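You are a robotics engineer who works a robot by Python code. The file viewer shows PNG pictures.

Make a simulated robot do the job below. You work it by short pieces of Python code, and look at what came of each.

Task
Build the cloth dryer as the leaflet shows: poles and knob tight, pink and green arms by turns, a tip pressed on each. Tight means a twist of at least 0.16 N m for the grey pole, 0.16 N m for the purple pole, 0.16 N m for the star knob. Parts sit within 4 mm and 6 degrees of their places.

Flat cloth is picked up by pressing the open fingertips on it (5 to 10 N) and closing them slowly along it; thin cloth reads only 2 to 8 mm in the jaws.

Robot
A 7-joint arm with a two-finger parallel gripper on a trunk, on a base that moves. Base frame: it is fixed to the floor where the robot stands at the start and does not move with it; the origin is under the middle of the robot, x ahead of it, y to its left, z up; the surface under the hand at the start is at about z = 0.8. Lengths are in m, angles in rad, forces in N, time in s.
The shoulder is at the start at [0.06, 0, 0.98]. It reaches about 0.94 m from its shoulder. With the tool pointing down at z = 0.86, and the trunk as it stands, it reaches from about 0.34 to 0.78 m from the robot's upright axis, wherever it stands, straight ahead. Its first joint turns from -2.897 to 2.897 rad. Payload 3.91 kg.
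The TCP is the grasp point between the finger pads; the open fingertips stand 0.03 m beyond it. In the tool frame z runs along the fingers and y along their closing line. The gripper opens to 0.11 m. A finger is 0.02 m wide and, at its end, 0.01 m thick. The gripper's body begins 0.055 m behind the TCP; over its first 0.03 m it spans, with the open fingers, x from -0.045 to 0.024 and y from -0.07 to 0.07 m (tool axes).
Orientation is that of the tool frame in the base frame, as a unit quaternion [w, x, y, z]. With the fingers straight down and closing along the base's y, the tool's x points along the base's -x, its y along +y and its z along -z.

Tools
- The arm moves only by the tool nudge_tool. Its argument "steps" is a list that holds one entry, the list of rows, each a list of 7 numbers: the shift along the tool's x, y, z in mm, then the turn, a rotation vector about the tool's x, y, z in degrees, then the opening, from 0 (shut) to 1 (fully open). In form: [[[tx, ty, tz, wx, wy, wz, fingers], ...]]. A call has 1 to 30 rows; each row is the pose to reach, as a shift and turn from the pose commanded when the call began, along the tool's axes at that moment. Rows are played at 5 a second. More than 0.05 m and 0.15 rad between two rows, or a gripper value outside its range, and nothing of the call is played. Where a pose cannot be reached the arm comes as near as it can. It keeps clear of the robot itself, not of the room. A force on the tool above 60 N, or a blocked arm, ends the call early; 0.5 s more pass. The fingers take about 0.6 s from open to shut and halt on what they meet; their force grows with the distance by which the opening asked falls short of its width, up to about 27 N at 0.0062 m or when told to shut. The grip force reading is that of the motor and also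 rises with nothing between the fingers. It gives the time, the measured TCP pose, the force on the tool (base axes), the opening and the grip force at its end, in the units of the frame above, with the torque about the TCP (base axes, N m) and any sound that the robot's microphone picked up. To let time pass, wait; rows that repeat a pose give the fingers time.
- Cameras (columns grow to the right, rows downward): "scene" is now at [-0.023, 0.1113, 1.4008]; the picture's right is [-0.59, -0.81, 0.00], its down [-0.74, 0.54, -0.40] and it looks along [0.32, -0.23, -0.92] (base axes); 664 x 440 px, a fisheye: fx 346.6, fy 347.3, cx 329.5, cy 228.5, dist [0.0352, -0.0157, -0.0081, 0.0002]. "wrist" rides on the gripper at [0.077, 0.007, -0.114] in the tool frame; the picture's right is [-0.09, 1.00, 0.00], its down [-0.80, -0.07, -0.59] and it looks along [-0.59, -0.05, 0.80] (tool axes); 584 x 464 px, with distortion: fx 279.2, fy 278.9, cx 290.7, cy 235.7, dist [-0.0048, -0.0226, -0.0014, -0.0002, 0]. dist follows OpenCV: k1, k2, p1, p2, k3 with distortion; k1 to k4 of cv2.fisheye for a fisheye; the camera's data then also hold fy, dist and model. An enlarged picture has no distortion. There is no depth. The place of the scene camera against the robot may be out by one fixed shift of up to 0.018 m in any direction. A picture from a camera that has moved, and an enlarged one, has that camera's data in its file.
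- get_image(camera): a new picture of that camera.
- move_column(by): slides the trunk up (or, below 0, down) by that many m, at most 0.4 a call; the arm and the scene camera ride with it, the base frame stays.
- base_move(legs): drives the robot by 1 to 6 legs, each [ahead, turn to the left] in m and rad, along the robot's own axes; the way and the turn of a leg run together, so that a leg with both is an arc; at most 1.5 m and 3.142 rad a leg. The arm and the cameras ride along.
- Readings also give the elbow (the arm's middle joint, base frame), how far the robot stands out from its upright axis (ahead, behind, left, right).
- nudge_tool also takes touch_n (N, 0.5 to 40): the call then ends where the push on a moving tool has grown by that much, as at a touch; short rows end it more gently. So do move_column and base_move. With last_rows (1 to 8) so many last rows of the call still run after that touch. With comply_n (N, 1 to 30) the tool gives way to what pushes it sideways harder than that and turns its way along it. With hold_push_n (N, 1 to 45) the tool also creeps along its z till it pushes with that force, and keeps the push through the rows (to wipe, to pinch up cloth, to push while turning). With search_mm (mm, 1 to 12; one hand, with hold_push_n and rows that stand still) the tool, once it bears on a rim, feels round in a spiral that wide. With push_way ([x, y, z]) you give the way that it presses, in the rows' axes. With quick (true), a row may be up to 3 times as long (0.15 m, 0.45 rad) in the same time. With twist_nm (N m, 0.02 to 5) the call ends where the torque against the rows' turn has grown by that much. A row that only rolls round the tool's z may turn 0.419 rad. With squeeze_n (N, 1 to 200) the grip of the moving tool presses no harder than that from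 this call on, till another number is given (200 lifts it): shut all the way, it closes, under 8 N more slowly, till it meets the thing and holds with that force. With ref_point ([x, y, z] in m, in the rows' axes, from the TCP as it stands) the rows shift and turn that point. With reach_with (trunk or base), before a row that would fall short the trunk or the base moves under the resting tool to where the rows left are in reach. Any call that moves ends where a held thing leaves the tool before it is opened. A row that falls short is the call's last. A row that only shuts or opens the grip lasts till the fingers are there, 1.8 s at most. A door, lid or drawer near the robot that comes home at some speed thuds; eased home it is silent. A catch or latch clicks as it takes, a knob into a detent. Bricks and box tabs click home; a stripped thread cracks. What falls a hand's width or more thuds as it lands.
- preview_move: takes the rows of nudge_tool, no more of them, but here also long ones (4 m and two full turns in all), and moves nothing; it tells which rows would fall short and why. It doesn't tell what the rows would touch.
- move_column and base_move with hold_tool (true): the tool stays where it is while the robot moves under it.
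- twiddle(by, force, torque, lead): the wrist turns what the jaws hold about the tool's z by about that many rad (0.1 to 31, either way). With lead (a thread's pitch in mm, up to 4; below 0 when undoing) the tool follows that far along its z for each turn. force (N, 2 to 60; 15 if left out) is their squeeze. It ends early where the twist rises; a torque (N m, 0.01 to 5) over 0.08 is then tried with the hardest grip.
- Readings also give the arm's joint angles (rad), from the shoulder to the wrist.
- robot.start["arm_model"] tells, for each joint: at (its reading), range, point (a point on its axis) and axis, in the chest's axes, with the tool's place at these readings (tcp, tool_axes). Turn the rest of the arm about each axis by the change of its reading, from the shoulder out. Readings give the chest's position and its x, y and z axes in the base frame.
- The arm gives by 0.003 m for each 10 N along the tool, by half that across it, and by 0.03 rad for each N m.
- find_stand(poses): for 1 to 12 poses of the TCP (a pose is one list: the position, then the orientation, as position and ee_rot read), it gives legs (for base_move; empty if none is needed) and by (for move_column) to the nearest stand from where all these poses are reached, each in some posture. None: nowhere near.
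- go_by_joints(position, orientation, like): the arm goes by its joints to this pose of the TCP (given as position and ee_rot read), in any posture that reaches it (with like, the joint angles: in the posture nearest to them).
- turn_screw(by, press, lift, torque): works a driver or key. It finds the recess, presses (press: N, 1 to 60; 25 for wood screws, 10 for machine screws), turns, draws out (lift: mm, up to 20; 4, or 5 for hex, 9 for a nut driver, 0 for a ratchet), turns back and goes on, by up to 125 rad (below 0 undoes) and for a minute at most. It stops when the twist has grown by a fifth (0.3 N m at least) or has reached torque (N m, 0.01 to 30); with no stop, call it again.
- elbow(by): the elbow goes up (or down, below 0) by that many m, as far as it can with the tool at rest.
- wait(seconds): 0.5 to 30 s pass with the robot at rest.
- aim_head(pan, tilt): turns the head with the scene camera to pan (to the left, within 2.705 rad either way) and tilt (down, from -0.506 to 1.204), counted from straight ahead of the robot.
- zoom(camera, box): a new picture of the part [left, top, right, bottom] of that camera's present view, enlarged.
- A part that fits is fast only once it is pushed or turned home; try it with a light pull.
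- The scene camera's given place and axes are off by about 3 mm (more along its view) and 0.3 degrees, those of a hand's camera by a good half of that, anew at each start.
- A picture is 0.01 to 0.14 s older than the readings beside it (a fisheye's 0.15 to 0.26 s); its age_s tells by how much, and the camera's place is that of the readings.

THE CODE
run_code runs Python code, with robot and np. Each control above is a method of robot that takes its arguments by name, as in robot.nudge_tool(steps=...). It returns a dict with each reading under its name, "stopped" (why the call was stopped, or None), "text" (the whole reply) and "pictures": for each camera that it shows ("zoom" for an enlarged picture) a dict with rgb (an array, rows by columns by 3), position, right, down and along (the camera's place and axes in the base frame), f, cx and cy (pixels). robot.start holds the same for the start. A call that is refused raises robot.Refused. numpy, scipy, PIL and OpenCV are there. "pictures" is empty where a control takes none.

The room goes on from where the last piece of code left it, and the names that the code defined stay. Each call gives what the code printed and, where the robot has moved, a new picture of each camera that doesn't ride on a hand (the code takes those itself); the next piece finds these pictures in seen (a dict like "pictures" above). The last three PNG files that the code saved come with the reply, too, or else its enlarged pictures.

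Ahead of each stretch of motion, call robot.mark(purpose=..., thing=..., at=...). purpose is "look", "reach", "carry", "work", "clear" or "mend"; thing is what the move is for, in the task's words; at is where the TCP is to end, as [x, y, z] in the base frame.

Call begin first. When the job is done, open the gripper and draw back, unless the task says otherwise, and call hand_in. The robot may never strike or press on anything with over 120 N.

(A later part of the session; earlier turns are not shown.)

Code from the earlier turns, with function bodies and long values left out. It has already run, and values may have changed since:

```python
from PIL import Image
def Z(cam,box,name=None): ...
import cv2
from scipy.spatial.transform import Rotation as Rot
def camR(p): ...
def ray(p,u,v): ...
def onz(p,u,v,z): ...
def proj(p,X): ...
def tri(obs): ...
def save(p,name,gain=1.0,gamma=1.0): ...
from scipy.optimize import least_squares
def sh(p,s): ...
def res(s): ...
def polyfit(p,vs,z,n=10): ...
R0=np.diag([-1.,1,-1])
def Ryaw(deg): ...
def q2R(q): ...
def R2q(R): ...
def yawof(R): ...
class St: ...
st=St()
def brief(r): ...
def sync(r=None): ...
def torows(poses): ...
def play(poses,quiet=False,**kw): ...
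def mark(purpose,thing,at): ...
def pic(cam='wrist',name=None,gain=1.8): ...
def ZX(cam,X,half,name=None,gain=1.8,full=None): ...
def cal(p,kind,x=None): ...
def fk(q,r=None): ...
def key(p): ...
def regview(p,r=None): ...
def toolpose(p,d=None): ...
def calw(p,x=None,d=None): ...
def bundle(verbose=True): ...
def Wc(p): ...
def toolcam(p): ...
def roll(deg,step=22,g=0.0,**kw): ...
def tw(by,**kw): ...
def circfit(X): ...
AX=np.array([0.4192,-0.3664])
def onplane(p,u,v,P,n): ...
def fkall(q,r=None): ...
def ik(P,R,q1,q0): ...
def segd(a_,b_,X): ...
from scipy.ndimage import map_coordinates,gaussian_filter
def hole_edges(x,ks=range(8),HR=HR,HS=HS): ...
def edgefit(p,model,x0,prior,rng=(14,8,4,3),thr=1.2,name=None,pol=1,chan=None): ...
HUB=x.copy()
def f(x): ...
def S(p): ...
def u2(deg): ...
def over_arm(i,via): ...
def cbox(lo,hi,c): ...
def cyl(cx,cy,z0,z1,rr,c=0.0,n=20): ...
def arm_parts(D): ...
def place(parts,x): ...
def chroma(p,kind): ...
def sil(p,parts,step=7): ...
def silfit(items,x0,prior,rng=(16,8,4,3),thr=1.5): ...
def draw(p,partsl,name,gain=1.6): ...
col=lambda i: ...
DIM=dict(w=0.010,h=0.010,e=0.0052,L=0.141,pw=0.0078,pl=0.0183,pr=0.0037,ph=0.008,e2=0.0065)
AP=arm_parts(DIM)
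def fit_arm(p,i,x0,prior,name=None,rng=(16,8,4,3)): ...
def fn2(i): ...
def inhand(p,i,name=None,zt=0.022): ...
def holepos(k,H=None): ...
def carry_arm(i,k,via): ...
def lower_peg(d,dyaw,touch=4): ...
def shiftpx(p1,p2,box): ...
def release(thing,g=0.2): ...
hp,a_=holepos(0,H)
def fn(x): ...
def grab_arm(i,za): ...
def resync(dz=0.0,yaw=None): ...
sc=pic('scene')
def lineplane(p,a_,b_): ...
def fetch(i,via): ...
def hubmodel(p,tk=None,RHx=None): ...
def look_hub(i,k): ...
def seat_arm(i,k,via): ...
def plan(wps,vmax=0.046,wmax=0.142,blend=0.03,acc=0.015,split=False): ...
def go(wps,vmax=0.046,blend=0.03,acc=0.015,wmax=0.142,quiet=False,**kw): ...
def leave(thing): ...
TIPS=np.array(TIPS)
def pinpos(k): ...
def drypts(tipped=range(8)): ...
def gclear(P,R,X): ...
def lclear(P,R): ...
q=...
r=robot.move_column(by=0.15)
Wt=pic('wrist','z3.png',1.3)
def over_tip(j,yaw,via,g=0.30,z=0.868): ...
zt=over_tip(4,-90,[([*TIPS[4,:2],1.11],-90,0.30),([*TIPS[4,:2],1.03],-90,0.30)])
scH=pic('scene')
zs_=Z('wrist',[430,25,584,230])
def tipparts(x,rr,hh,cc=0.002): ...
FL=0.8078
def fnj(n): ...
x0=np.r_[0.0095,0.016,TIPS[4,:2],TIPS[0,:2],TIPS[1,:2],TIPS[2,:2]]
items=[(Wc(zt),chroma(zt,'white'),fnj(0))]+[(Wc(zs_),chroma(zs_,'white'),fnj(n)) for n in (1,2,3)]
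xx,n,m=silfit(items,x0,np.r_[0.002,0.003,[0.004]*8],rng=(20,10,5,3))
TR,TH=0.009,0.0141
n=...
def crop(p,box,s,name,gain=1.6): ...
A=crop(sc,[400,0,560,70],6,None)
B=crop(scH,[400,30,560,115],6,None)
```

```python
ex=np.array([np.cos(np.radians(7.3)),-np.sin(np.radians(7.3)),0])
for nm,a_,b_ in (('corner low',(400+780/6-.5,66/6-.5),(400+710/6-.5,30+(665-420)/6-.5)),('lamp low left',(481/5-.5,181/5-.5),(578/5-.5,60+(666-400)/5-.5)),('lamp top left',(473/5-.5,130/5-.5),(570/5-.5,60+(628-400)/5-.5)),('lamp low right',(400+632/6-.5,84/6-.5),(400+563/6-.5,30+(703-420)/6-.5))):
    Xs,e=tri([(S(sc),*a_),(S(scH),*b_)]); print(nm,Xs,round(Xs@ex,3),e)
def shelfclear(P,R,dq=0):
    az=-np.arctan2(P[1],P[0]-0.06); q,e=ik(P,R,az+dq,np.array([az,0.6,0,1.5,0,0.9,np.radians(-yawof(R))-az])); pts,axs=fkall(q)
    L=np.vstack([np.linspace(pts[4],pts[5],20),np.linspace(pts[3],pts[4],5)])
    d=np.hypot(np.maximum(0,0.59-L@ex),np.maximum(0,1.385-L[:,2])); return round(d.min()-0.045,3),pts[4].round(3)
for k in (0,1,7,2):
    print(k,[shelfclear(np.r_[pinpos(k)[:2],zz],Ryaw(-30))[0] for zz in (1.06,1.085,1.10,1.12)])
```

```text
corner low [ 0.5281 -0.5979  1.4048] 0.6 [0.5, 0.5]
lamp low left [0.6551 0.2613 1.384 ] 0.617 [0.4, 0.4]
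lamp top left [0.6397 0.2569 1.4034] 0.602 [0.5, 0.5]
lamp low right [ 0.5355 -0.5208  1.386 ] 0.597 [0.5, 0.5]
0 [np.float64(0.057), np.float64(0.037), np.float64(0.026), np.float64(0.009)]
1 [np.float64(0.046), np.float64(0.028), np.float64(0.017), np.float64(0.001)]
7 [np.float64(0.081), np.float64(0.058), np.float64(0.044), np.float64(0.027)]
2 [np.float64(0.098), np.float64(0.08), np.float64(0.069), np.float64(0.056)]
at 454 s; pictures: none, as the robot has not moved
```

```python
def tip_inhand(name=None,zb=0.033):
    zi=Z('wrist',[235,130,355,240]); tc=toolcam(zi)
    fn=lambda x:[tipparts([0,0,0],TR,TH)[0]@R0.T+np.array([x[0],x[1],zb])]
    x,n,m=silfit([(tc,chroma(zi,'white'),fn)],[0,0],np.array([0.002,0.0005]),rng=(14,8,4,3),thr=1.0)
    if name: draw(tc,[fn(x)],name)
    return x,n,m
def grab_tip(j,zt,g=0.27,dz=0.0):
    x,n,m=silfit([(Wc(zt),chroma(zt,'white'),lambda x:tipparts([x[0],x[1],FL],TR,TH))],TIPS[j,:2],np.array([0.004,0.004]),rng=(30,14,6,3))
    draw(Wc(zt),[tipparts([x[0],x[1],FL],TR,TH)],'z1.png'); print('tip',x,n,m); assert n>0.6*m and m>20
    Pt,Rt=toolpose(zt); tgt=st.p+(np.r_[x,FL+0.033+dz]-Pt)
    ps=plan([(tgt,None,g)],vmax=0.02,acc=0.008); ps+=[(ps[-1][0],ps[-1][1],0.0)]
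    r=play(ps,squeeze_n=200)
    Wb=pic('wrist'); regview(Wb); zb=toolpose(Wb)[0][2]-FL; zb=0.5*(zb+0.033+dz)
    x,n,m=tip_inhand('z2.png',zb); print('in hand',x*1000,round(zb,4),n,m)
    assert 0.015<r['grip_width']<0.020
    return np.r_[x,zb]
TI=grab_tip(4,zt)
```

```text
tip [ 0.4188 -0.1394] 25 33
t 456.1 pos [ 0.4193 -0.1382  0.8419] yaw -90.2 z-axis [-0.    -0.003 -1.   ] F [0.6, 0.3, -0.8] T [0.02, -0.01, 0.02] w 0.017 gf 27.4 stop: None
in hand [-0.3249 -0.1101] 0.0332 35 45
at 456 s; pictures: scene, z1.png, z2.png
```

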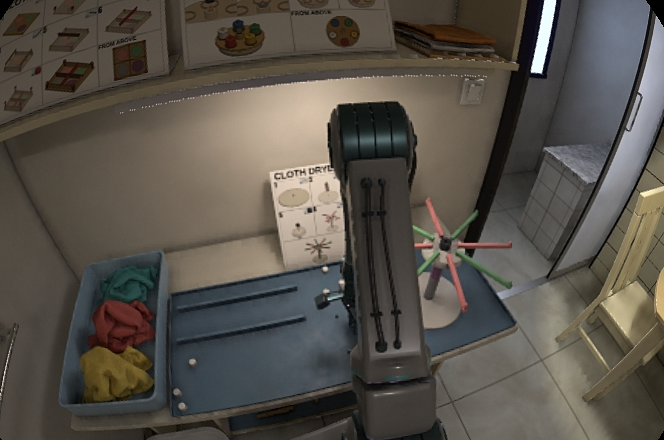

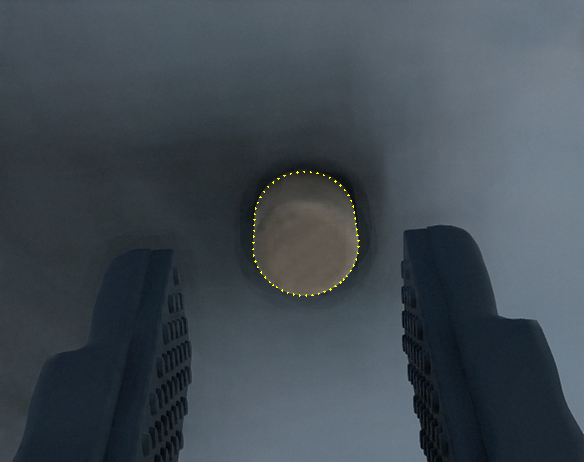

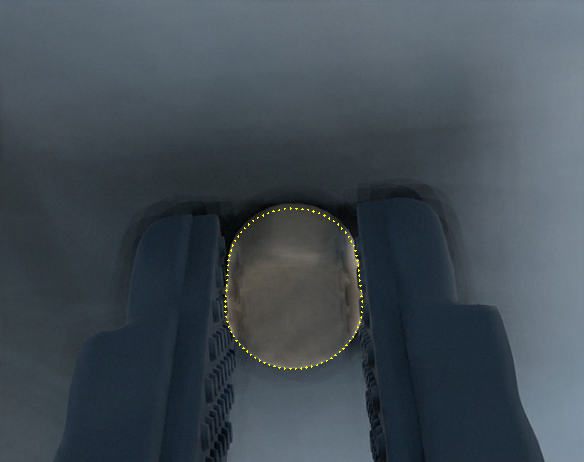

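```python
kcol=lambda k:'pink' if k%2==0 else 'green'
def armpose(k,x):  # x: dx,dy,dz of the root, yaw and droop
    hp,a_=holepos(k); return np.r_[hp[:2]+x[:2],hp[2]+0.0106+x[2],np.radians(a_)+x[3],np.radians(2.2)+x[4]]
def pintop(k,x): return place([np.array([[DIM['L'],0,DIM['ph']]])],armpose(k,x))[0][0]
def over_pin(k,yaw,via):
    pp=pinpos(k); mark('carry','tip',[pp[0],pp[1],1.053])
    r=go(via+[([pp[0],pp[1],1.093],yaw,None)],blend=0.025)
    Wp=pic('wrist','w.png',1.3); regview(Wp); return Wp,Z('wrist',[235,105,355,205])
p0=st.p.copy()
Wp,zp=over_pin(3,-90,[([p0[0],p0[1],1.10],None,None)])
draw(Wc(zp),[place([AP[0],AP[2]],armpose(3,np.zeros(5)))],'z1.png'); print(pintop(3,np.zeros(5)))
draw(Wc(Wt),[place([AP[0],AP[2]],armpose(k,np.zeros(5))) for k in range(8)],'z2.png',1.2)
```

```text
t 458.8 pos [ 0.3511 -0.1998  1.0949] yaw -90.2 z-axis [-0.    -0.003 -1.   ] F [-0.4, -0.5, 0.3] T [0.01, 0.01, 0.04] w 0.0171 gf 27.1 stop: None
[ 0.3512 -0.2015  1.0285]
at 459 s; pictures: scene, w.png, z1.png, z2.png
```

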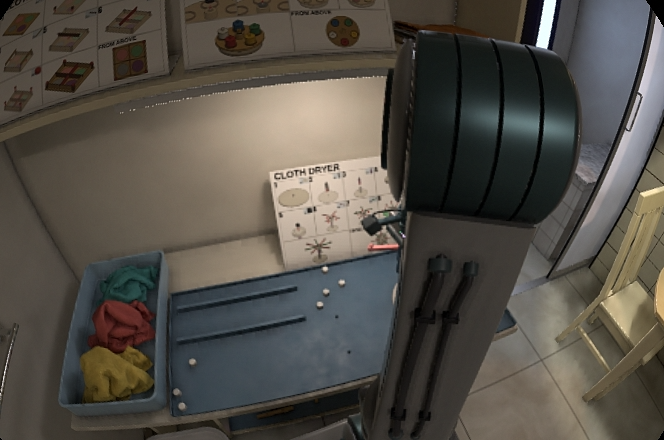

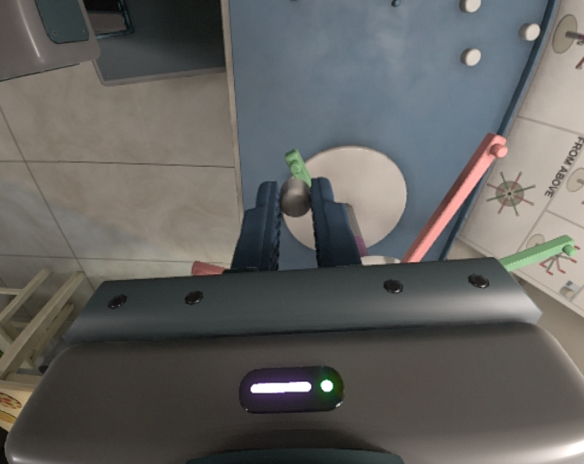

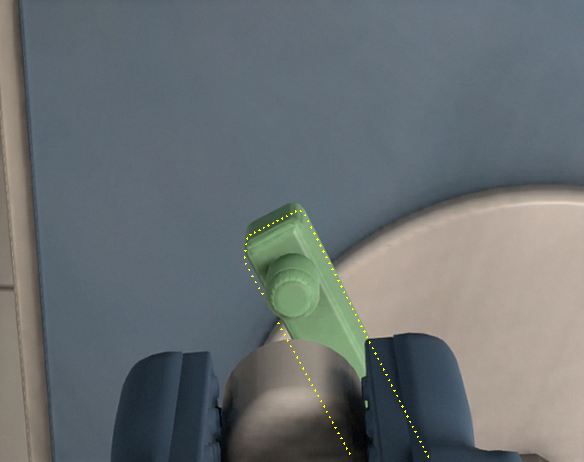

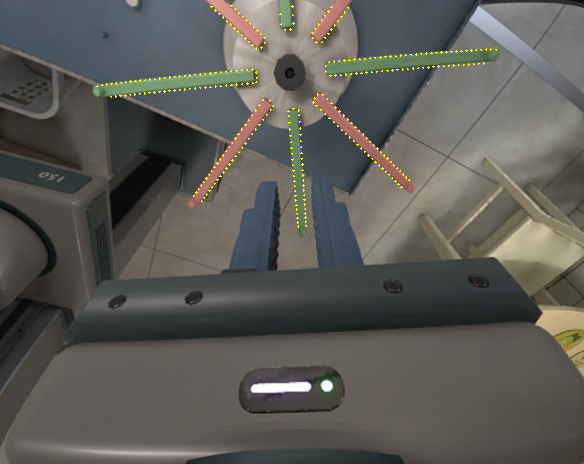

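```python
zk2=Z('wrist',[450,115,540,190]); save(zk2,'z1.png',1.3,0.8)
scP=pic('scene'); sk2=ZX('scene',pinpos(2),37,full=scP); save(sk2,'z2.png',1.3,0.8)
save(zp,'z3.png',1.3,0.8)
print(proj(Wc(zk2),pintop(2,np.zeros(5))),proj(S(sk2),pintop(2,np.zeros(5))),proj(Wc(zp),pintop(3,np.zeros(5))))
def fitk(k,views,prior):
    return silfit([(p,chroma(p,kcol(k)),lambda x:place([AP[0],AP[2]],armpose(k,x))) for p in views],np.zeros(5),np.array(prior),rng=(12,6,3,3))
for k,v in ((2,[Wc(zk2),S(sk2)]),(3,[Wc(zp),Wc(Wt)])):
    x,n,m=fitk(k,v,[0.0005,0.0005,0.0003,0.02,0.02]); print(k,x[:3]*1000,np.degrees(x[3:]),pintop(k,x),n,m)
```

```text
[[322.2166 241.8558]] [[331.7736 332.7814]] [[290.518  300.5818]]
2 [ 0.8871  0.2971 -0.1216] [-0.4315  0.7884] [ 0.4896 -0.2016  1.0265] 139 157
3 [ 0.714   0.9863 -0.0056] [0.5442 1.933 ] [ 0.3507 -0.201   1.0238] 69 80
at 459 s; pictures: z1.png, z2.png, z3.png
```

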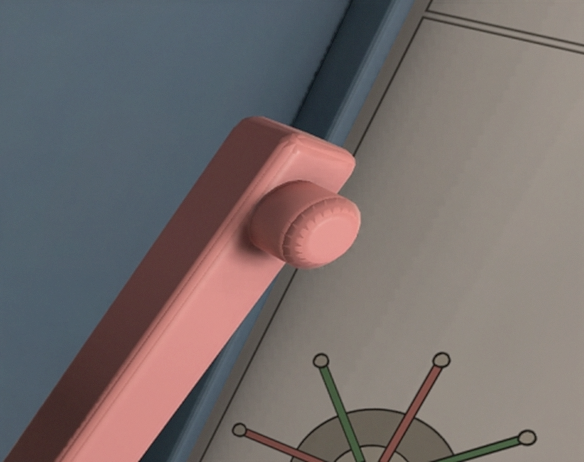

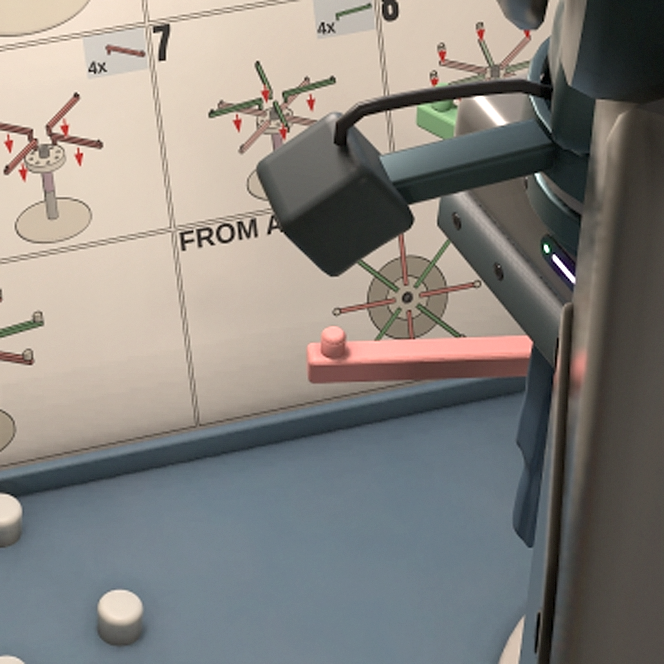

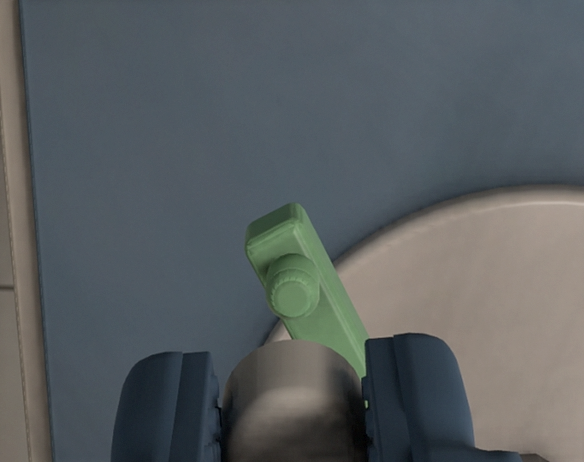

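```python
DIM['e2']=0.008; AP=arm_parts(DIM); AP[2]=cyl(DIM['L'],0,-0.002,DIM['ph'],0.004,0.001)
H,n,m=edgefit(S(q),lambda x:hole_edges(x,[3,4,5]),HUB,np.array([0.003,0.003,0.0003,0.003]),rng=(20,10,6,3),name='z2.png'); print(H,n,m)
hp,a_=holepos(-2,H)
def fn(x): return place([AP[0],AP[2]],np.r_[hp[:2]+x[3]*u2(a_),hp[2]+0.010+x[0],np.radians(a_)+x[1],x[2]])
xx,n,m=silfit([(S(q),chroma(q,'pink'),fn)],[0.0006,0,0.04,0],np.array([0.001,0.003,0.03,0.0005])); print('k6 gap mm',xx[0]*1000,'dyaw, droop deg',np.degrees(xx[1:3]),xx[3],n,m)
draw(S(q),[fn(xx)],'z1.png',1.2)
for k,v in ((2,[Wc(zk2),S(sk2)]),(3,[Wc(zp),Wc(Wt)])):
    x,n,m=fitk(k,v,[0.0005,0.0005,0.0003,0.02,0.02]); print(k,x[:3]*1000,np.degrees(x[3:]),pintop(k,x),n,m)
for k in (3,4,5,6,7):
    x,n,m=fitk(k,[Wc(Wt),S(scH)] if k>3 else [Wc(Wt)],[0.0005,0.0005,0.0003,0.02,0.02]); print(k,x[:3]*1000,np.degrees(x[3:]),pintop(k,x),n,m)
print([onz(Wc(zp),293,298,zz) for zz in (1.026,1.028)])
```

```text
Traceback (most recent call last):
  File "code80", line 3, in <module>
    H,n,m=edgefit(S(q),lambda x:hole_edges(x,[3,4,5]),HUB,np.array([0.003,0.003,0.0003,0.003]),rng=(20,10,6,3),name='z2.png'); print(H,n,m)
                  ~^^^
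  File "code49", line 10, in S
    def S(p): return cal(p,'s',CAL['s2'])
                     ~~~^^^^^^^^^^^^^^^^^
  File "code11", line 16, in cal
    q=dict(p); C=camR(p); C2=C@Rot.from_rotvec(x[3:]).as_matrix()
TypeError: cannot convert dictionary update sequence element #0 to a sequence
at 459 s; pictures: none, as the robot has not moved
```

```python
for k,v in ((2,[Wc(zk2),S(sk2)]),(3,[Wc(zp),Wc(Wt)])):
    x,n,m=fitk(k,v,[0.0005,0.0005,0.0003,0.02,0.02]); print(k,x[:3]*1000,np.degrees(x[3:]),pintop(k,x),n,m)
for k in (0,4,5,6,7):
    x,n,m=silfit([(p,chroma(p,kcol(k)),lambda x:place([AP[0],AP[2]],armpose(k,x))) for p in ([Wc(Wt),S(scH)] if k else [S(scH)])],np.zeros(5),np.array([0.0005,0.0005,0.0003,0.02,0.02]),rng=(4,3,2)); print(k,x[:3]*1000,np.degrees(x[3:]),pintop(k,x),n,m)
print([onz(Wc(zp),293,298,zz) for zz in (1.026,1.028)])
```

```text
2 [ 2.3885 -0.429  -2.3209] [ 0.4078 -0.3226] [ 0.4891 -0.2016  1.027 ] 145 165
3 [ 1.0212 -0.3189  0.0046] [0.3953 1.5301] [ 0.3513 -0.2021  1.0248] 68 79
0 [ 0.0385 -0.0273  0.0205] [0.1035 0.017 ] [ 0.5842 -0.4343  1.0285] 11 11
4 [0.1017 0.6377 0.0348] [-0.4436 -2.2801] [ 0.2554 -0.2964  1.0342] 53 54
5 [-0.0194  0.4259  0.0479] [-0.2622 -0.6665] [ 0.2544 -0.4334  1.0302] 51 55
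6 [ 0.0346 -0.0728  0.0559] [ 0.2555 -1.393 ] [ 0.3517 -0.5311  1.032 ] 44 48
7 [0.5585 0.2753 0.0026] [0.0831 0.6997] [ 0.4883 -0.5306  1.0268] 55 58
[array([ 0.3516, -0.2022,  1.026 ]), array([ 0.3516, -0.2013,  1.028 ])]
at 459 s; pictures: none, as the robot has not moved
```

```python
def lower_tip(pin,zp,TI,touch=2.5):
    Pt,Rt=toolpose(zp); foot=Pt+Rt@TI; d=pin-foot; print('foot',foot,'shift',d*1000)
    assert np.linalg.norm(d[:2])<0.006
    b=st.p+d; mid=st.p+[d[0]*0.8,d[1]*0.8,d[2]*0.35]
    go([(b+[0,0,0.006],None,None)],vmax=0.012,acc=0.006,quiet=True)
    r=play([(b+[0,0,z_],st.R,0.0) for z_ in (0.003,0.001,-0.001,-0.003,-0.005,-0.007,-0.009,-0.011,-0.013)],touch_n=touch)
    Wq=pic('wrist'); regview(Wq); Pq,Rq=toolpose(Wq); print('foot now',Pq+Rq@TI,'depth mm',(pin[2]-(Pq+Rq@TI)[2])*1000)
    return Wq
Wq=lower_tip(np.array([0.3516,-0.2019,1.027]),zp,TI)
save(Wq,'w.png',1.3,0.8); zq=Z('wrist',[235,130,355,240]); save(zq,'z1.png',1.3,0.8)
```

```text
foot [ 0.3512 -0.2017  1.061 ] shift [  0.3855  -0.2359 -34.02  ]
t 461.5 pos [ 0.3511 -0.2005  1.0593] yaw -90.0 z-axis [ 0.    -0.006 -1.   ] F [-1.0, 0.7, 1.0] T [0.03, 0.01, 0.01] w 0.0171 gf 26.9 stop: stopped in row 6: the force on the tool changed by as much as was asked; the commanded pose now lies on the row's line, as far along as the tool got
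   | stopped in row 6: the force on the tool changed by as much as was asked; the commanded pose now lies on the row's line, as far along as the tool got
foot now [ 0.3511 -0.2012  1.025 ] depth mm 2.00675400438155
at 461 s; pictures: scene, w.png, z1.png
```

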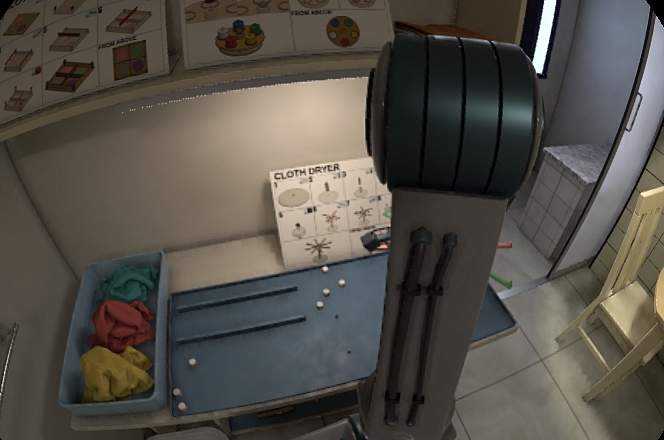

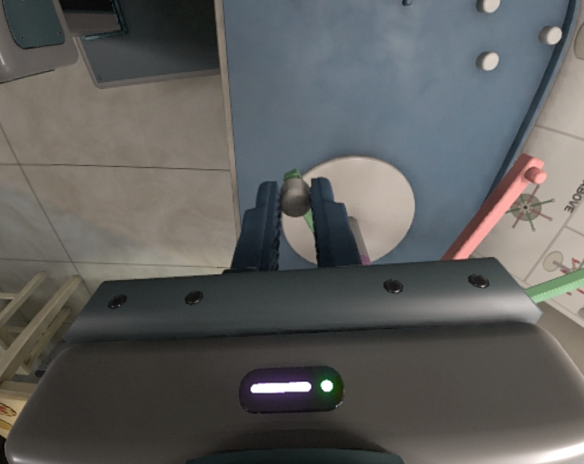

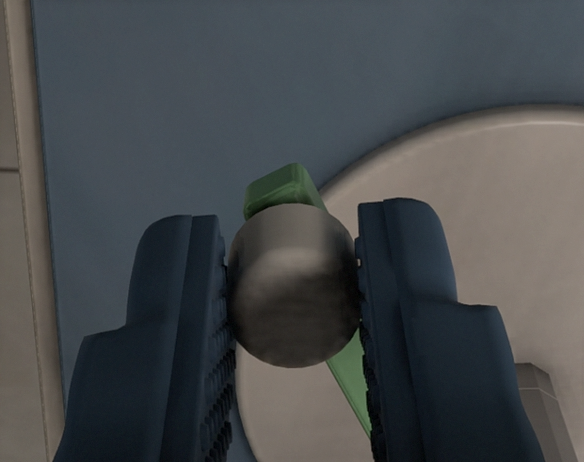

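```python
def gapfit(k,TI,name=None):
    Wq=pic('wrist'); regview(Wq); zq=Z('wrist',[235,130,355,240]); tc=toolcam(zq); Pt,Rt=toolpose(zq)
    a_=np.radians(np.degrees(HUB[3])+45*k-yawof(Rt))
    bar=cbox([-0.06,-0.005,-0.010],[DIM['e2'],0.005,0],0.0006)
    fn=lambda x:[(bar@Rot.from_euler('ZY',[a_+x[1],np.radians(3.5)]).as_matrix().T)@R0.T+np.array([TI[0]+x[2],TI[1]+x[3],TI[2]+x[0]])]
    ch=chroma(zq,kcol(k))
    occ=[proj(tc,tipparts([0,0,0],TR+0.001,TH+0.001)[0]@R0.T+TI+[0,0,0.0005])]+[proj(tc,cbox([-0.0105,min(s_*0.008,s_*0.026),-0.03],[0.0105,max(s_*0.008,s_*0.026),0.0305],0.0002)) for s_ in (-1,1)]
    mask=np.zeros(ch.shape,np.uint8)
    for o in occ: cv2.fillConvexPoly(mask,cv2.convexHull(np.int32(o)),1)
    ch=np.where(mask>0,np.nan,ch)
    best=None
    for g0 in (0.0,0.003,0.006):
        x,n,m=silfit([(tc,ch,fn)],[g0,0,0,0],np.array([0.01,0.01,0.00003,0.0002]),rng=(8,5,3))
        if best is None or n>best[1]: best=(x,n,m)
    x,n,m=best
    if name: draw(tc,[fn(x)],name,1.3)
    print('gap mm %.1f'%(x[0]*1000),'dyaw %.1f'%np.degrees(x[1]),n,m,'foot',Pt+Rt@TI); return x[0],Wq
_s=silfit
def silfit(items,x0,prior,rng=(16,8,4,3),thr=1.5):
    x=np.array(x0,float); x0=x.copy()
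    for R_ in rng:
        T=[]
        for p,ch,fn in items:
            E=sil(p,fn(x)); uv=np.array([e[5] for e in E]); N=np.array([e[4] for e in E])
            s_=np.arange(-R_,R_+0.01,0.25); pts=uv[:,None,:]+s_[None,:,None]*N[:,None,:]
            gr=np.nan_to_num(-np.gradient(map_coordinates(ch,[pts[...,1],pts[...,0]],order=1,mode='nearest'),0.25,axis=1),nan=-9); j=gr.argmax(1)
            ok=(gr.max(1)>thr)&(j>0)&(j<len(s_)-1)&(gr[:,len(s_)//2]!=-9); E=[e for e,o in zip(E,ok) if o]
            T.append((np.array([e[:3] for e in E]),np.array([e[3] for e in E]),N[ok],(uv+s_[j][:,None]*N)[ok]))
        def f(x_):
            r_=[np.zeros(0)]
            for (p,ch,fn),(I,t,N,Q) in zip(items,T):
                if len(t)==0: continue
                P=fn(x_); off=np.cumsum([0]+[len(v) for v in P]); V=np.vstack(P)
                X=V[off[I[:,0]]+I[:,1]]*(1-t[:,None])+V[off[I[:,0]]+I[:,2]]*t[:,None]
                r_.append(((proj(p,X)-Q)*N).sum(1))
            return np.concatenate(r_)
        fs=max(0.8,R_/4)
        def g(x_):
            r_=f(x_); return np.r_[np.sign(r_)*fs*np.sqrt(np.log1p((r_/fs)**2)),(x_-x0)/prior]
        x=least_squares(g,x,x_scale=prior).x
    rs=f(x)
    return x,int((np.abs(rs)<1.2).sum()),len(rs)
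gapfit(3,TI,'z1.png')
def press(F,n=8):
    r=robot.nudge_tool(steps=[[[0,0,0,0,0,0,0.0]]*n],hold_push_n=F); st.last=r; sync(r); brief(r); return r
mark('work','tip',st.p-[0,0,0.006])
r=press(6)
g_,Wq2=gapfit(3,TI,'z2.png'); save(Wq2,'w.png',1.3,0.8)
```

```text
gap mm 6.4 dyaw 0.9 22 27 foot [ 0.3511 -0.2012  1.025 ]
t 463.2 pos [ 0.3514 -0.2005  1.0544] yaw -90.2 z-axis [-0.001 -0.001 -1.   ] F [-1.1, 3.9, 2.8] T [0.18, 0.07, 0.0] w 0.0171 gf 27.0 stop: None
   | mean force: [-1.37, 3.0, 2.04]
gap mm 5.1 dyaw 0.6 21 24 foot [ 0.3516 -0.201   1.0211]
at 463 s; pictures: scene, z1.png, z2.png, w.png
```

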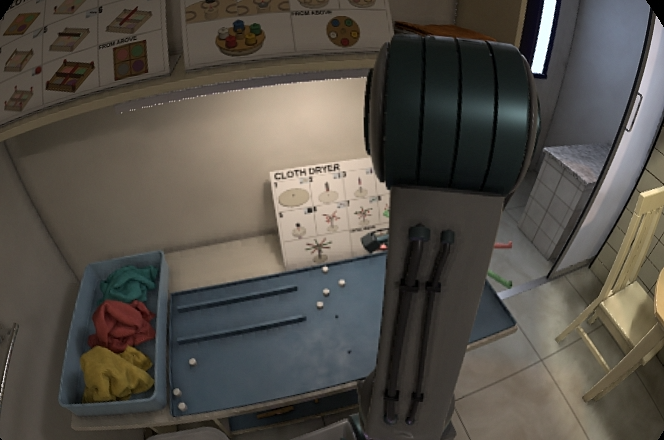

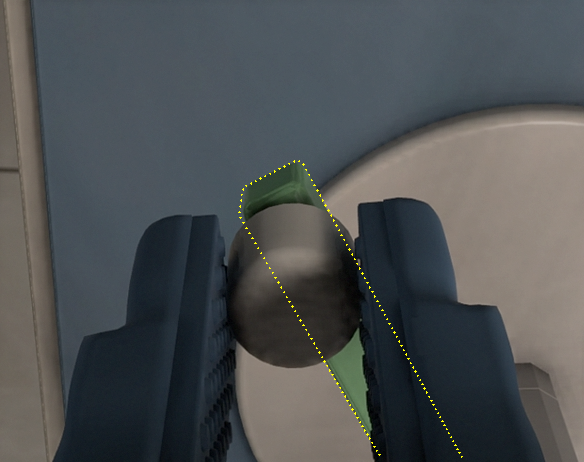

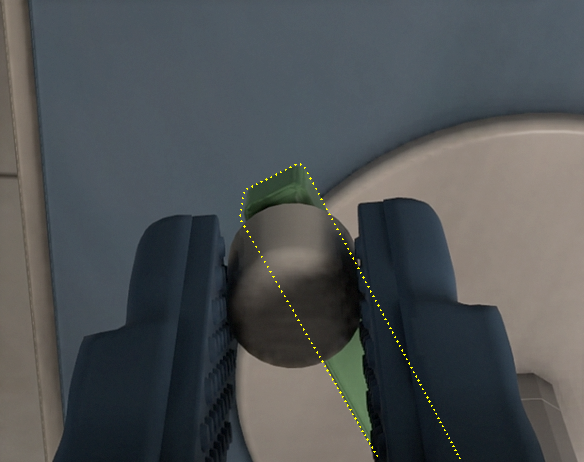

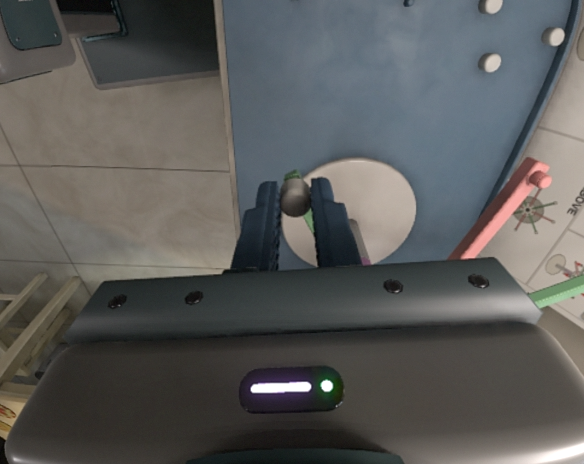

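```python
def press2(k,F,tilt,out,n=10,TI=None):
    a_=np.degrees(HUB[3])+45*k; er=np.r_[u2(a_),0]; et=np.r_[u2(a_+90),0]
    rows=[]
    for i in range(n):
        s_=min(1,(i+1)/3); dR=Rot.from_rotvec(np.radians(tilt)*s_*et).as_matrix(); ref=st.R@TI
        dp=ref-dR@ref+out*s_*er
        rows.append([*map(float,st.R.T@dp*1000),*map(float,st.R.T@et*tilt*s_),0.0])
    r=robot.nudge_tool(steps=[rows],hold_push_n=F); st.last=r; sync(r); brief(r); return r
r=press2(3,7,3.5,0.0006,10,TI)
def gapfit(k,TI,name=None,droop=4.5):
    Wq=pic('wrist'); regview(Wq); zq=Z('wrist',[235,130,355,240]); tc=toolcam(zq); Pt,Rt=toolpose(zq)
    a_=HUB[3]+np.radians(45*k)
    bar=cbox([-0.06,-0.005,-0.010],[DIM['e2'],0.005,0],0.0006)
    fn=lambda x:[(bar@Rot.from_euler('ZY',[a_+x[1],np.radians(droop)]).as_matrix().T)@Rt+np.array([TI[0]+x[2],TI[1]+x[3],TI[2]+x[0]])]
    ch=chroma(zq,kcol(k))
    occ=[proj(tc,tipparts([0,0,0],TR+0.001,TH+0.001)[0]@R0.T+TI+[0,0,0.0005])]+[proj(tc,cbox([-0.0105,min(s_*0.008,s_*0.026),-0.03],[0.0105,max(s_*0.008,s_*0.026),0.0305],0.0002)) for s_ in (-1,1)]
    mask=np.zeros(ch.shape,np.uint8)
    for o in occ: cv2.fillConvexPoly(mask,cv2.convexHull(np.int32(o)),1)
    ch=np.where(mask>0,np.nan,ch); best=None
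    for g0 in (0.0,0.003,0.006):
        x,n,m=silfit([(tc,ch,fn)],[g0,0,0,0],np.array([0.01,0.01,0.00003,0.0002]),rng=(8,5,3))
        if best is None or n>best[1]: best=(x,n,m)
    x,n,m=best
    if name: draw(tc,[fn(x)],name,1.3)
    print('gap mm %.1f'%(x[0]*1000),'dyaw %.1f'%np.degrees(x[1]),n,m,'foot',Pt+Rt@TI); return x[0],Wq
g_,Wq3=gapfit(3,TI,'z2.png'); save(Wq3,'w.png',1.3,0.8)
```

```text
t 465.7 pos [ 0.3504 -0.1986  1.0482] yaw -90.2 z-axis [ 0.021 -0.055 -0.998] F [-1.5, 3.7, 4.4] T [0.12, 0.05, 0.0] w 0.0171 gf 26.7 stop: None
   | mean force: [-1.08, 3.03, 4.25]
gap mm 3.8 dyaw 0.4 21 24 foot [ 0.3511 -0.2009  1.0154]
at 466 s; pictures: scene, z2.png, w.png
```

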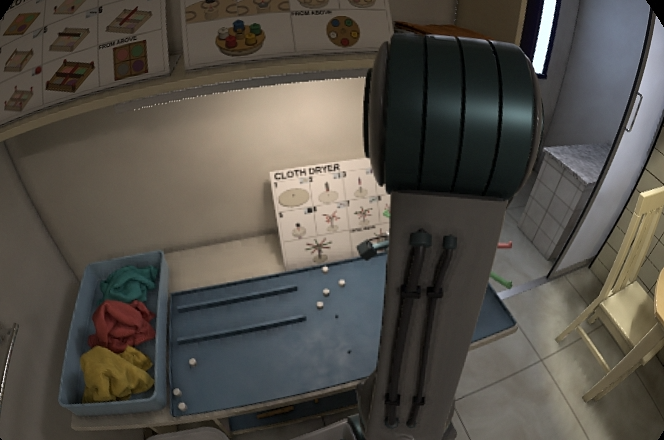

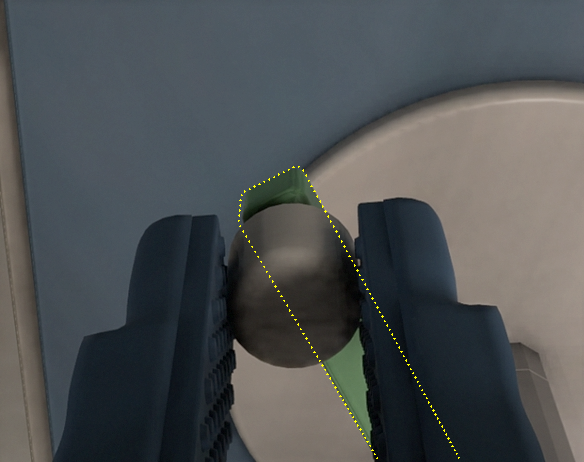

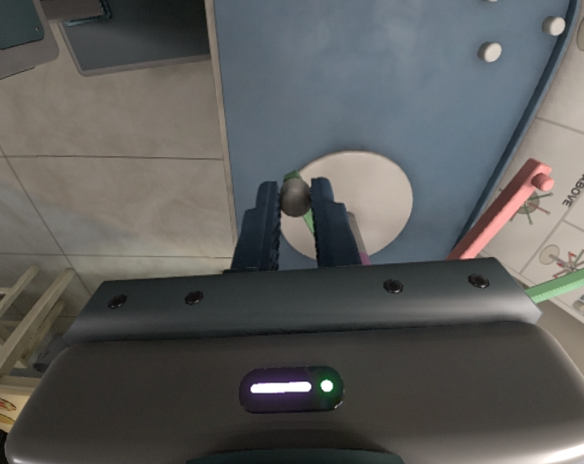

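```python
scN=pic('scene')
A=crop(scP,[470,220,530,335],7,None); B=crop(scN,[470,220,530,335],7,None); Image.fromarray(np.hstack([A,B])).save('z1.png')
def platefit(p,name=None):
    p=Wc(p); ch=chroma(p,'white')
    fn=lambda x:place([cyl(0,0,0,0.0185,0.0975+x[4],0.003,48)],np.r_[AX[0]+x[0],AX[1]+x[1],FL,0,x[2],x[3]])
    x,n,m=silfit([(p,ch,fn)],np.zeros(5),np.array([0.005,0.005,1e-4,1e-4,0.003]),rng=(8,4,2))
    if name: draw(p,[fn(x)],name,1.2)
    return (x*1000).round(1),n,m
for p in (Wp,Wq,Wq2,Wq3): print(platefit(p))
zk=Z('wrist',[490,140,584,215]); save(zk,'z2.png',1.3,0.8); print(proj(Wc(zk),[0.4891,-0.2016,1.027]))
```

```text
(array([-1.2,  5.5,  0. ,  0. ,  0. ]), 38, 42)
(array([-1.1,  4.5,  0. ,  0. ,  0.1]), 35, 41)
(array([-0.6,  4.8,  0. ,  0. , -0.1]), 34, 39)
(array([-0.5,  4.3,  0. ,  0. , -0.8]), 38, 40)
[[338.4462 271.4705]]
at 466 s; pictures: z1.png, z2.png
```

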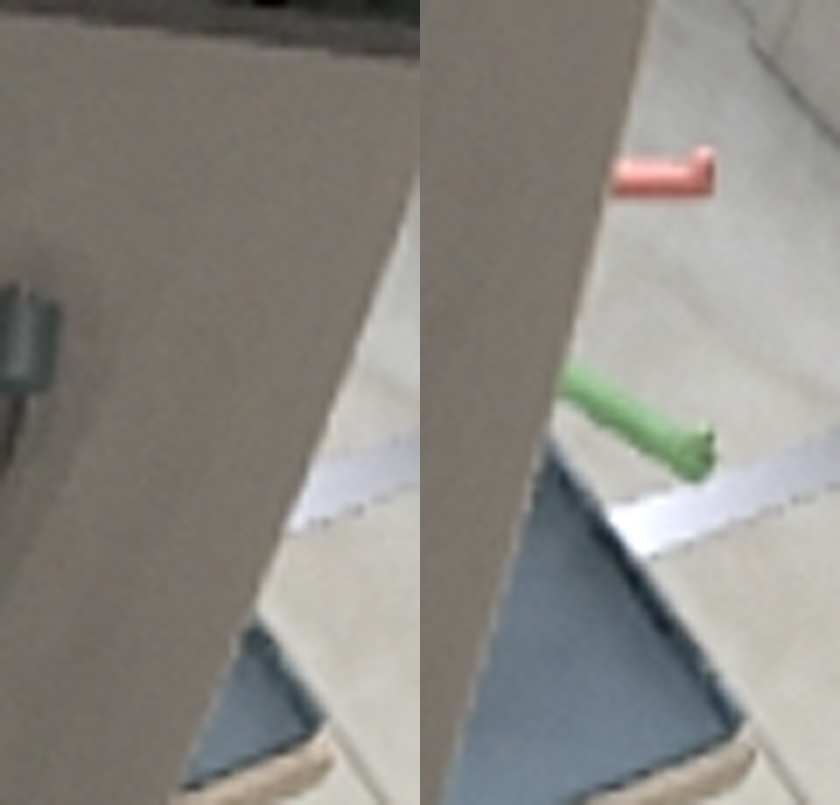

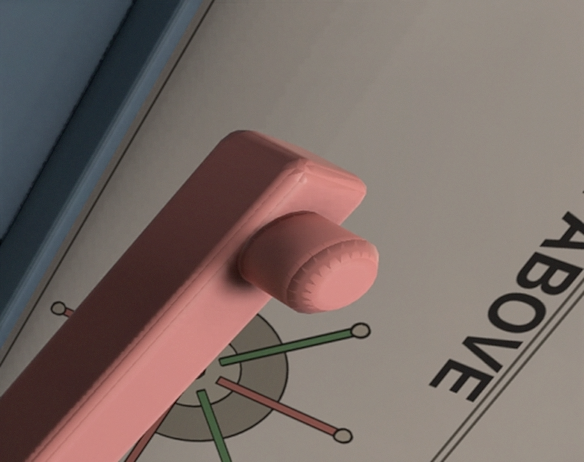

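```python
r=press2(3,10,1.5,0.001,10,TI)
g_,Wq4=gapfit(3,TI,'z2.png',droop=7); save(Wq4,'w.png',1.3,0.8); print(platefit(Wq4))
zk=Z('wrist',[490,140,584,215]); save(zk,'z1.png',1.3,0.8); print(proj(Wc(zk),[0.4891,-0.2016,1.027]))
```

```text
t 467.8 pos [ 0.3496 -0.1973  1.0424] yaw -90.1 z-axis [ 0.035 -0.078 -0.996] F [-0.9, 3.7, 7.0] T [0.03, 0.05, 0.0] w 0.0171 gf 26.9 stop: None
   | mean force: [-0.79, 2.3, 5.43]
   | heard: snap
gap mm 0.2 dyaw 0.7 21 24 foot [ 0.3507 -0.2006  1.0092]
(array([ 0.1,  6.6,  0. ,  0. , -1.9]), 35, 41)
[[374.477  299.4218]]
at 468 s; pictures: scene, z2.png, w.png, z1.png
```

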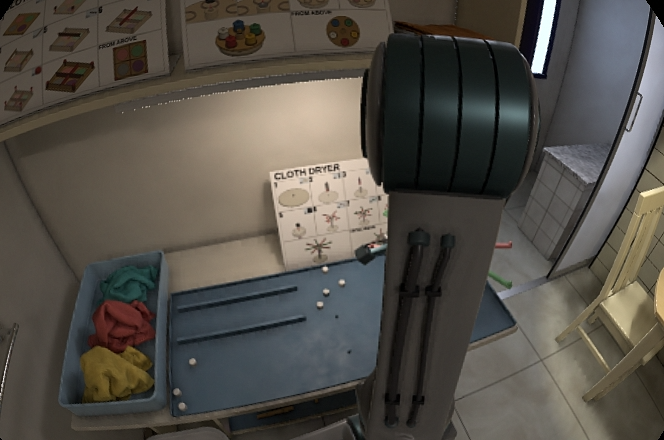

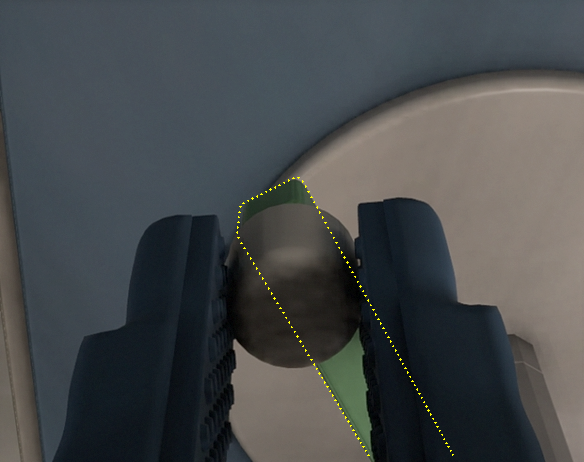

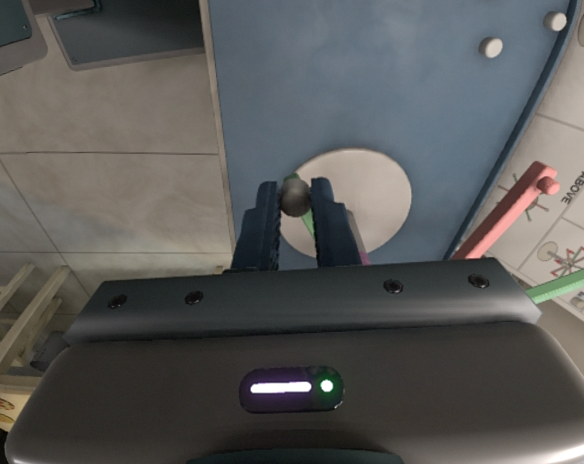

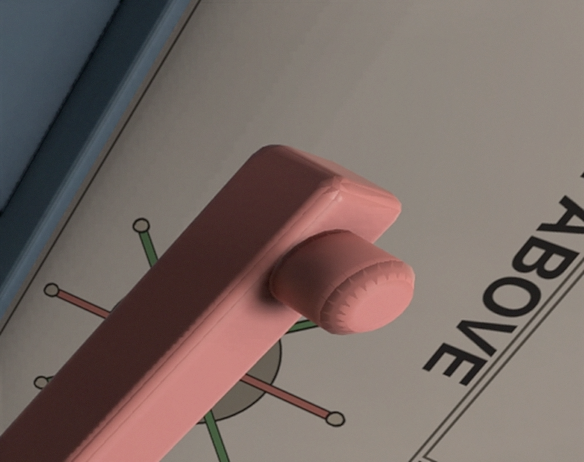

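```python
def ease(k,TI,up,tilt,out,n=4,hold=2):
    a_=np.degrees(HUB[3])+45*k; er=np.r_[u2(a_),0]; et=np.r_[u2(a_+90),0]; rows=[]
    for i in range(n+hold):
        s_=min(1,(i+1)/n); dR=Rot.from_rotvec(np.radians(tilt)*s_*et).as_matrix(); ref=st.R@TI
        dp=ref-dR@ref+out*s_*er+np.array([0,0,up*s_])
        rows.append([*map(float,st.R.T@dp*1000),*map(float,st.R.T@et*tilt*s_),0.0])
    r=robot.nudge_tool(steps=[rows]); st.last=r; sync(r); brief(r); return r
mark('clear','tip',st.p+[0,0,0.05])
r=ease(3,TI,0.0135,-3.0,-0.0008)
g_,Wq5=gapfit(3,TI,'z2.png',droop=2.5); save(Wq5,'w.png',1.3,0.8)
```

```text
t 469.1 pos [ 0.3509 -0.2001  1.052 ] yaw -90.2 z-axis [ 0.014 -0.037 -0.999] F [-1.2, 0.9, 0.6] T [0.05, 0.04, -0.01] w 0.0171 gf 27.2 stop: None
   | mean force: [-0.64, 0.98, 0.66]
gap mm 0.3 dyaw 0.6 21 24 foot [ 0.3515 -0.2015  1.0194]
at 469 s; pictures: scene, z2.png, w.png
```

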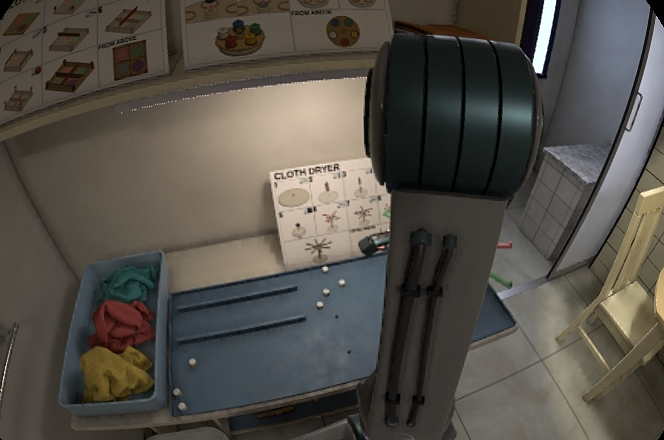

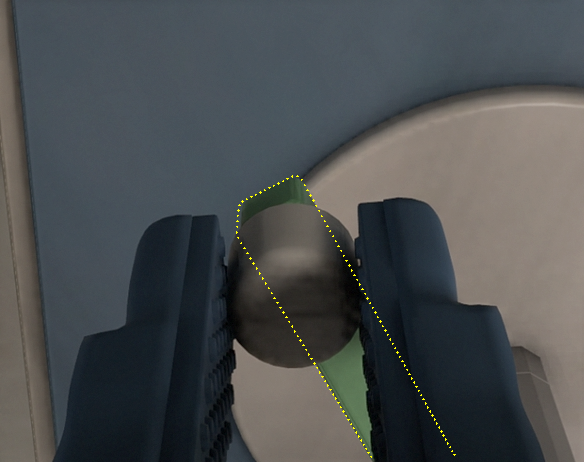

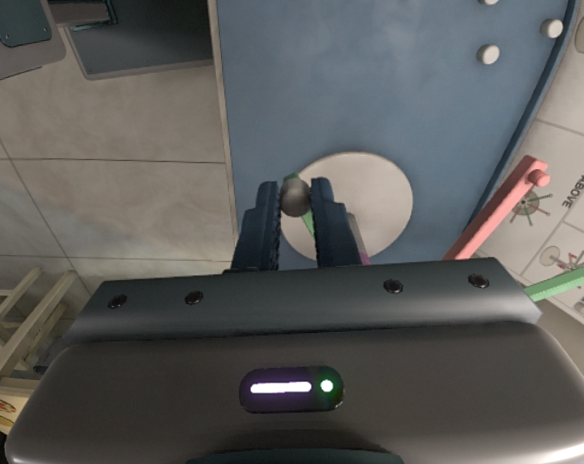

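```python
def let_tip():
    Wq=pic('wrist'); regview(Wq); st.p,st.R=toolpose(Wq)
    play([(st.p,st.R,0.29)],quiet=True)
X=drypts((3,))
def pathclear(ps,X): return min(gclear(p,R,X) for p,R,g in ps)
print([round(min(gclear(np.r_[TIPS[2,:2],zz],Ryaw(yw),X) for zz in np.arange(0.84,1.09,0.01)),3) for yw in (-25,-20,-15,-10,-5)])
let_tip()
zt=over_tip(2,-15,[(np.r_[st.p[:2],1.095],yawof(st.R),None),([*TIPS[2,:2],1.088],-15,0.30),([*TIPS[2,:2],1.0],-15,0.30)],z=0.875)
print(st.last['joint angles'],st.last['elbow'])
pts,axs=fkall(st.last['joint angles']); print('fore, j6 room at the grip',segd(pts[4]-[0,0,0.034],pts[5]-[0,0,0.034],X)-0.04,segd(pts[5]-0.035*axs[5]-[0,0,0.034],pts[5]+0.035*axs[5]-[0,0,0.034],X)-0.036)
scN=pic('scene'); sq=ZX('scene',[0.42,-0.33,1.02],70,'z1.png',gain=1.3,full=scN)
```

```text
[np.float64(0.023), np.float64(0.028), np.float64(0.031), np.float64(0.025), np.float64(0.018)]
t 473.7 pos [ 0.5678 -0.1705  0.8759] yaw -15.1 z-axis [-0.004 -0.001 -1.   ] F [-0.5, -0.7, 0.4] T [0.0, -0.02, 0.02] w 0.0329 gf 0.0 stop: None
[0.253, 0.857, -0.096, 1.703, 0.127, 0.592, -0.159] [0.3612, -0.0825, 1.3528]
fore, j6 room at the grip 0.040158517531368725 0.026661100294903158
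at 474 s; pictures: scene, w.png, z1.png
```

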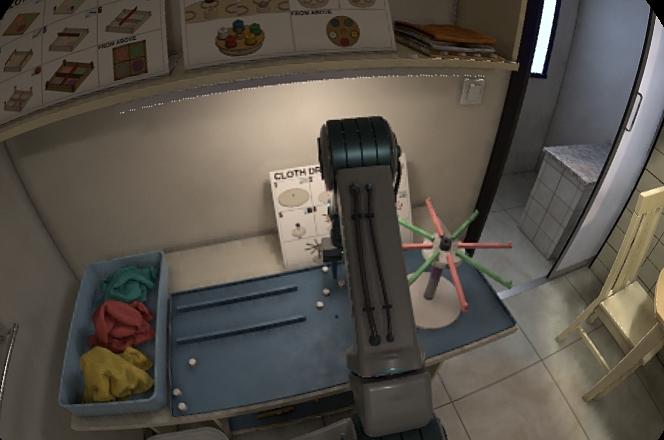

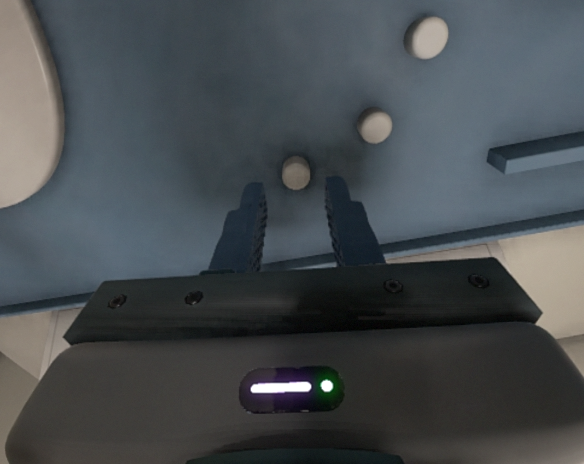

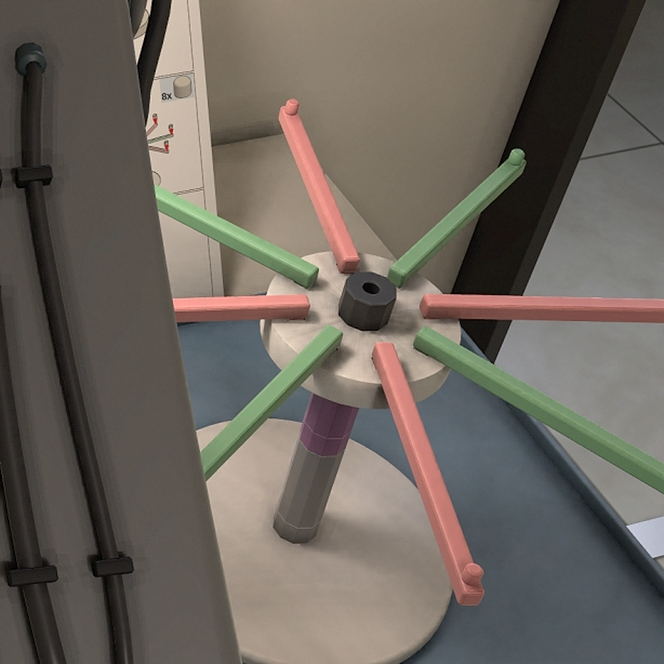

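```python
sh_=ZX('scene',[*AX,1.02],37,full=scN); save(sh_,'z1.png',1.3,0.8)
Image.open('z1.png').crop((130,180,530,480)).resize((1000,750),Image.BICUBIC).save('z1.png')
def rootfit(pz,ks=range(8),verbose=True):
    p=S(pz)
    # local shift of this picture from the knob-free hub outline and all arms' roots together
    def fnk(k,i): return lambda x:place([AP[0],AP[2]],armpose(k,np.r_[x[0],x[1],x[2+3*i],x[3+3*i],x[4+3*i]]))
    ks=list(ks); x0=np.zeros(2+3*len(ks)); pr=np.r_[0.003,0.003,[0.002,0.01,0.01]*len(ks)]
    x,n,m=silfit([(p,chroma(pz,kcol(k)),fnk(k,i)) for i,k in enumerate(ks)],x0,pr,rng=(12,6,3))
    print('shift',x[:2]*1000,n,m)
    for i,k in enumerate(ks): print(k,'root up mm %.1f dyaw %.1f droop %.1f'%(x[2+3*i]*1000,np.degrees(x[3+3*i]),2.2+np.degrees(x[4+3*i])))
    return [fnk(k,i)(x) for i,k in enumerate(ks)]
big=ZX('scene',[0.40,-0.385,1.02],75,full=scN)
draw(S(big),rootfit(big),'z2.png',1.2)
```

```text
shift [-0.4582 -0.867 ] 416 452
0 root up mm 0.3 dyaw 0.1 droop 2.2
1 root up mm -0.5 dyaw -0.1 droop 2.1
2 root up mm 0.1 dyaw -0.1 droop 2.1
3 root up mm 0.9 dyaw -0.2 droop 2.1
4 root up mm -0.2 dyaw 0.1 droop 2.2
5 root up mm -0.6 dyaw 0.1 droop 2.3
6 root up mm -0.3 dyaw 0.1 droop 2.4
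7 root up mm -0.2 dyaw -0.2 droop 2.0
at 474 s; pictures: z1.png, z2.png
```

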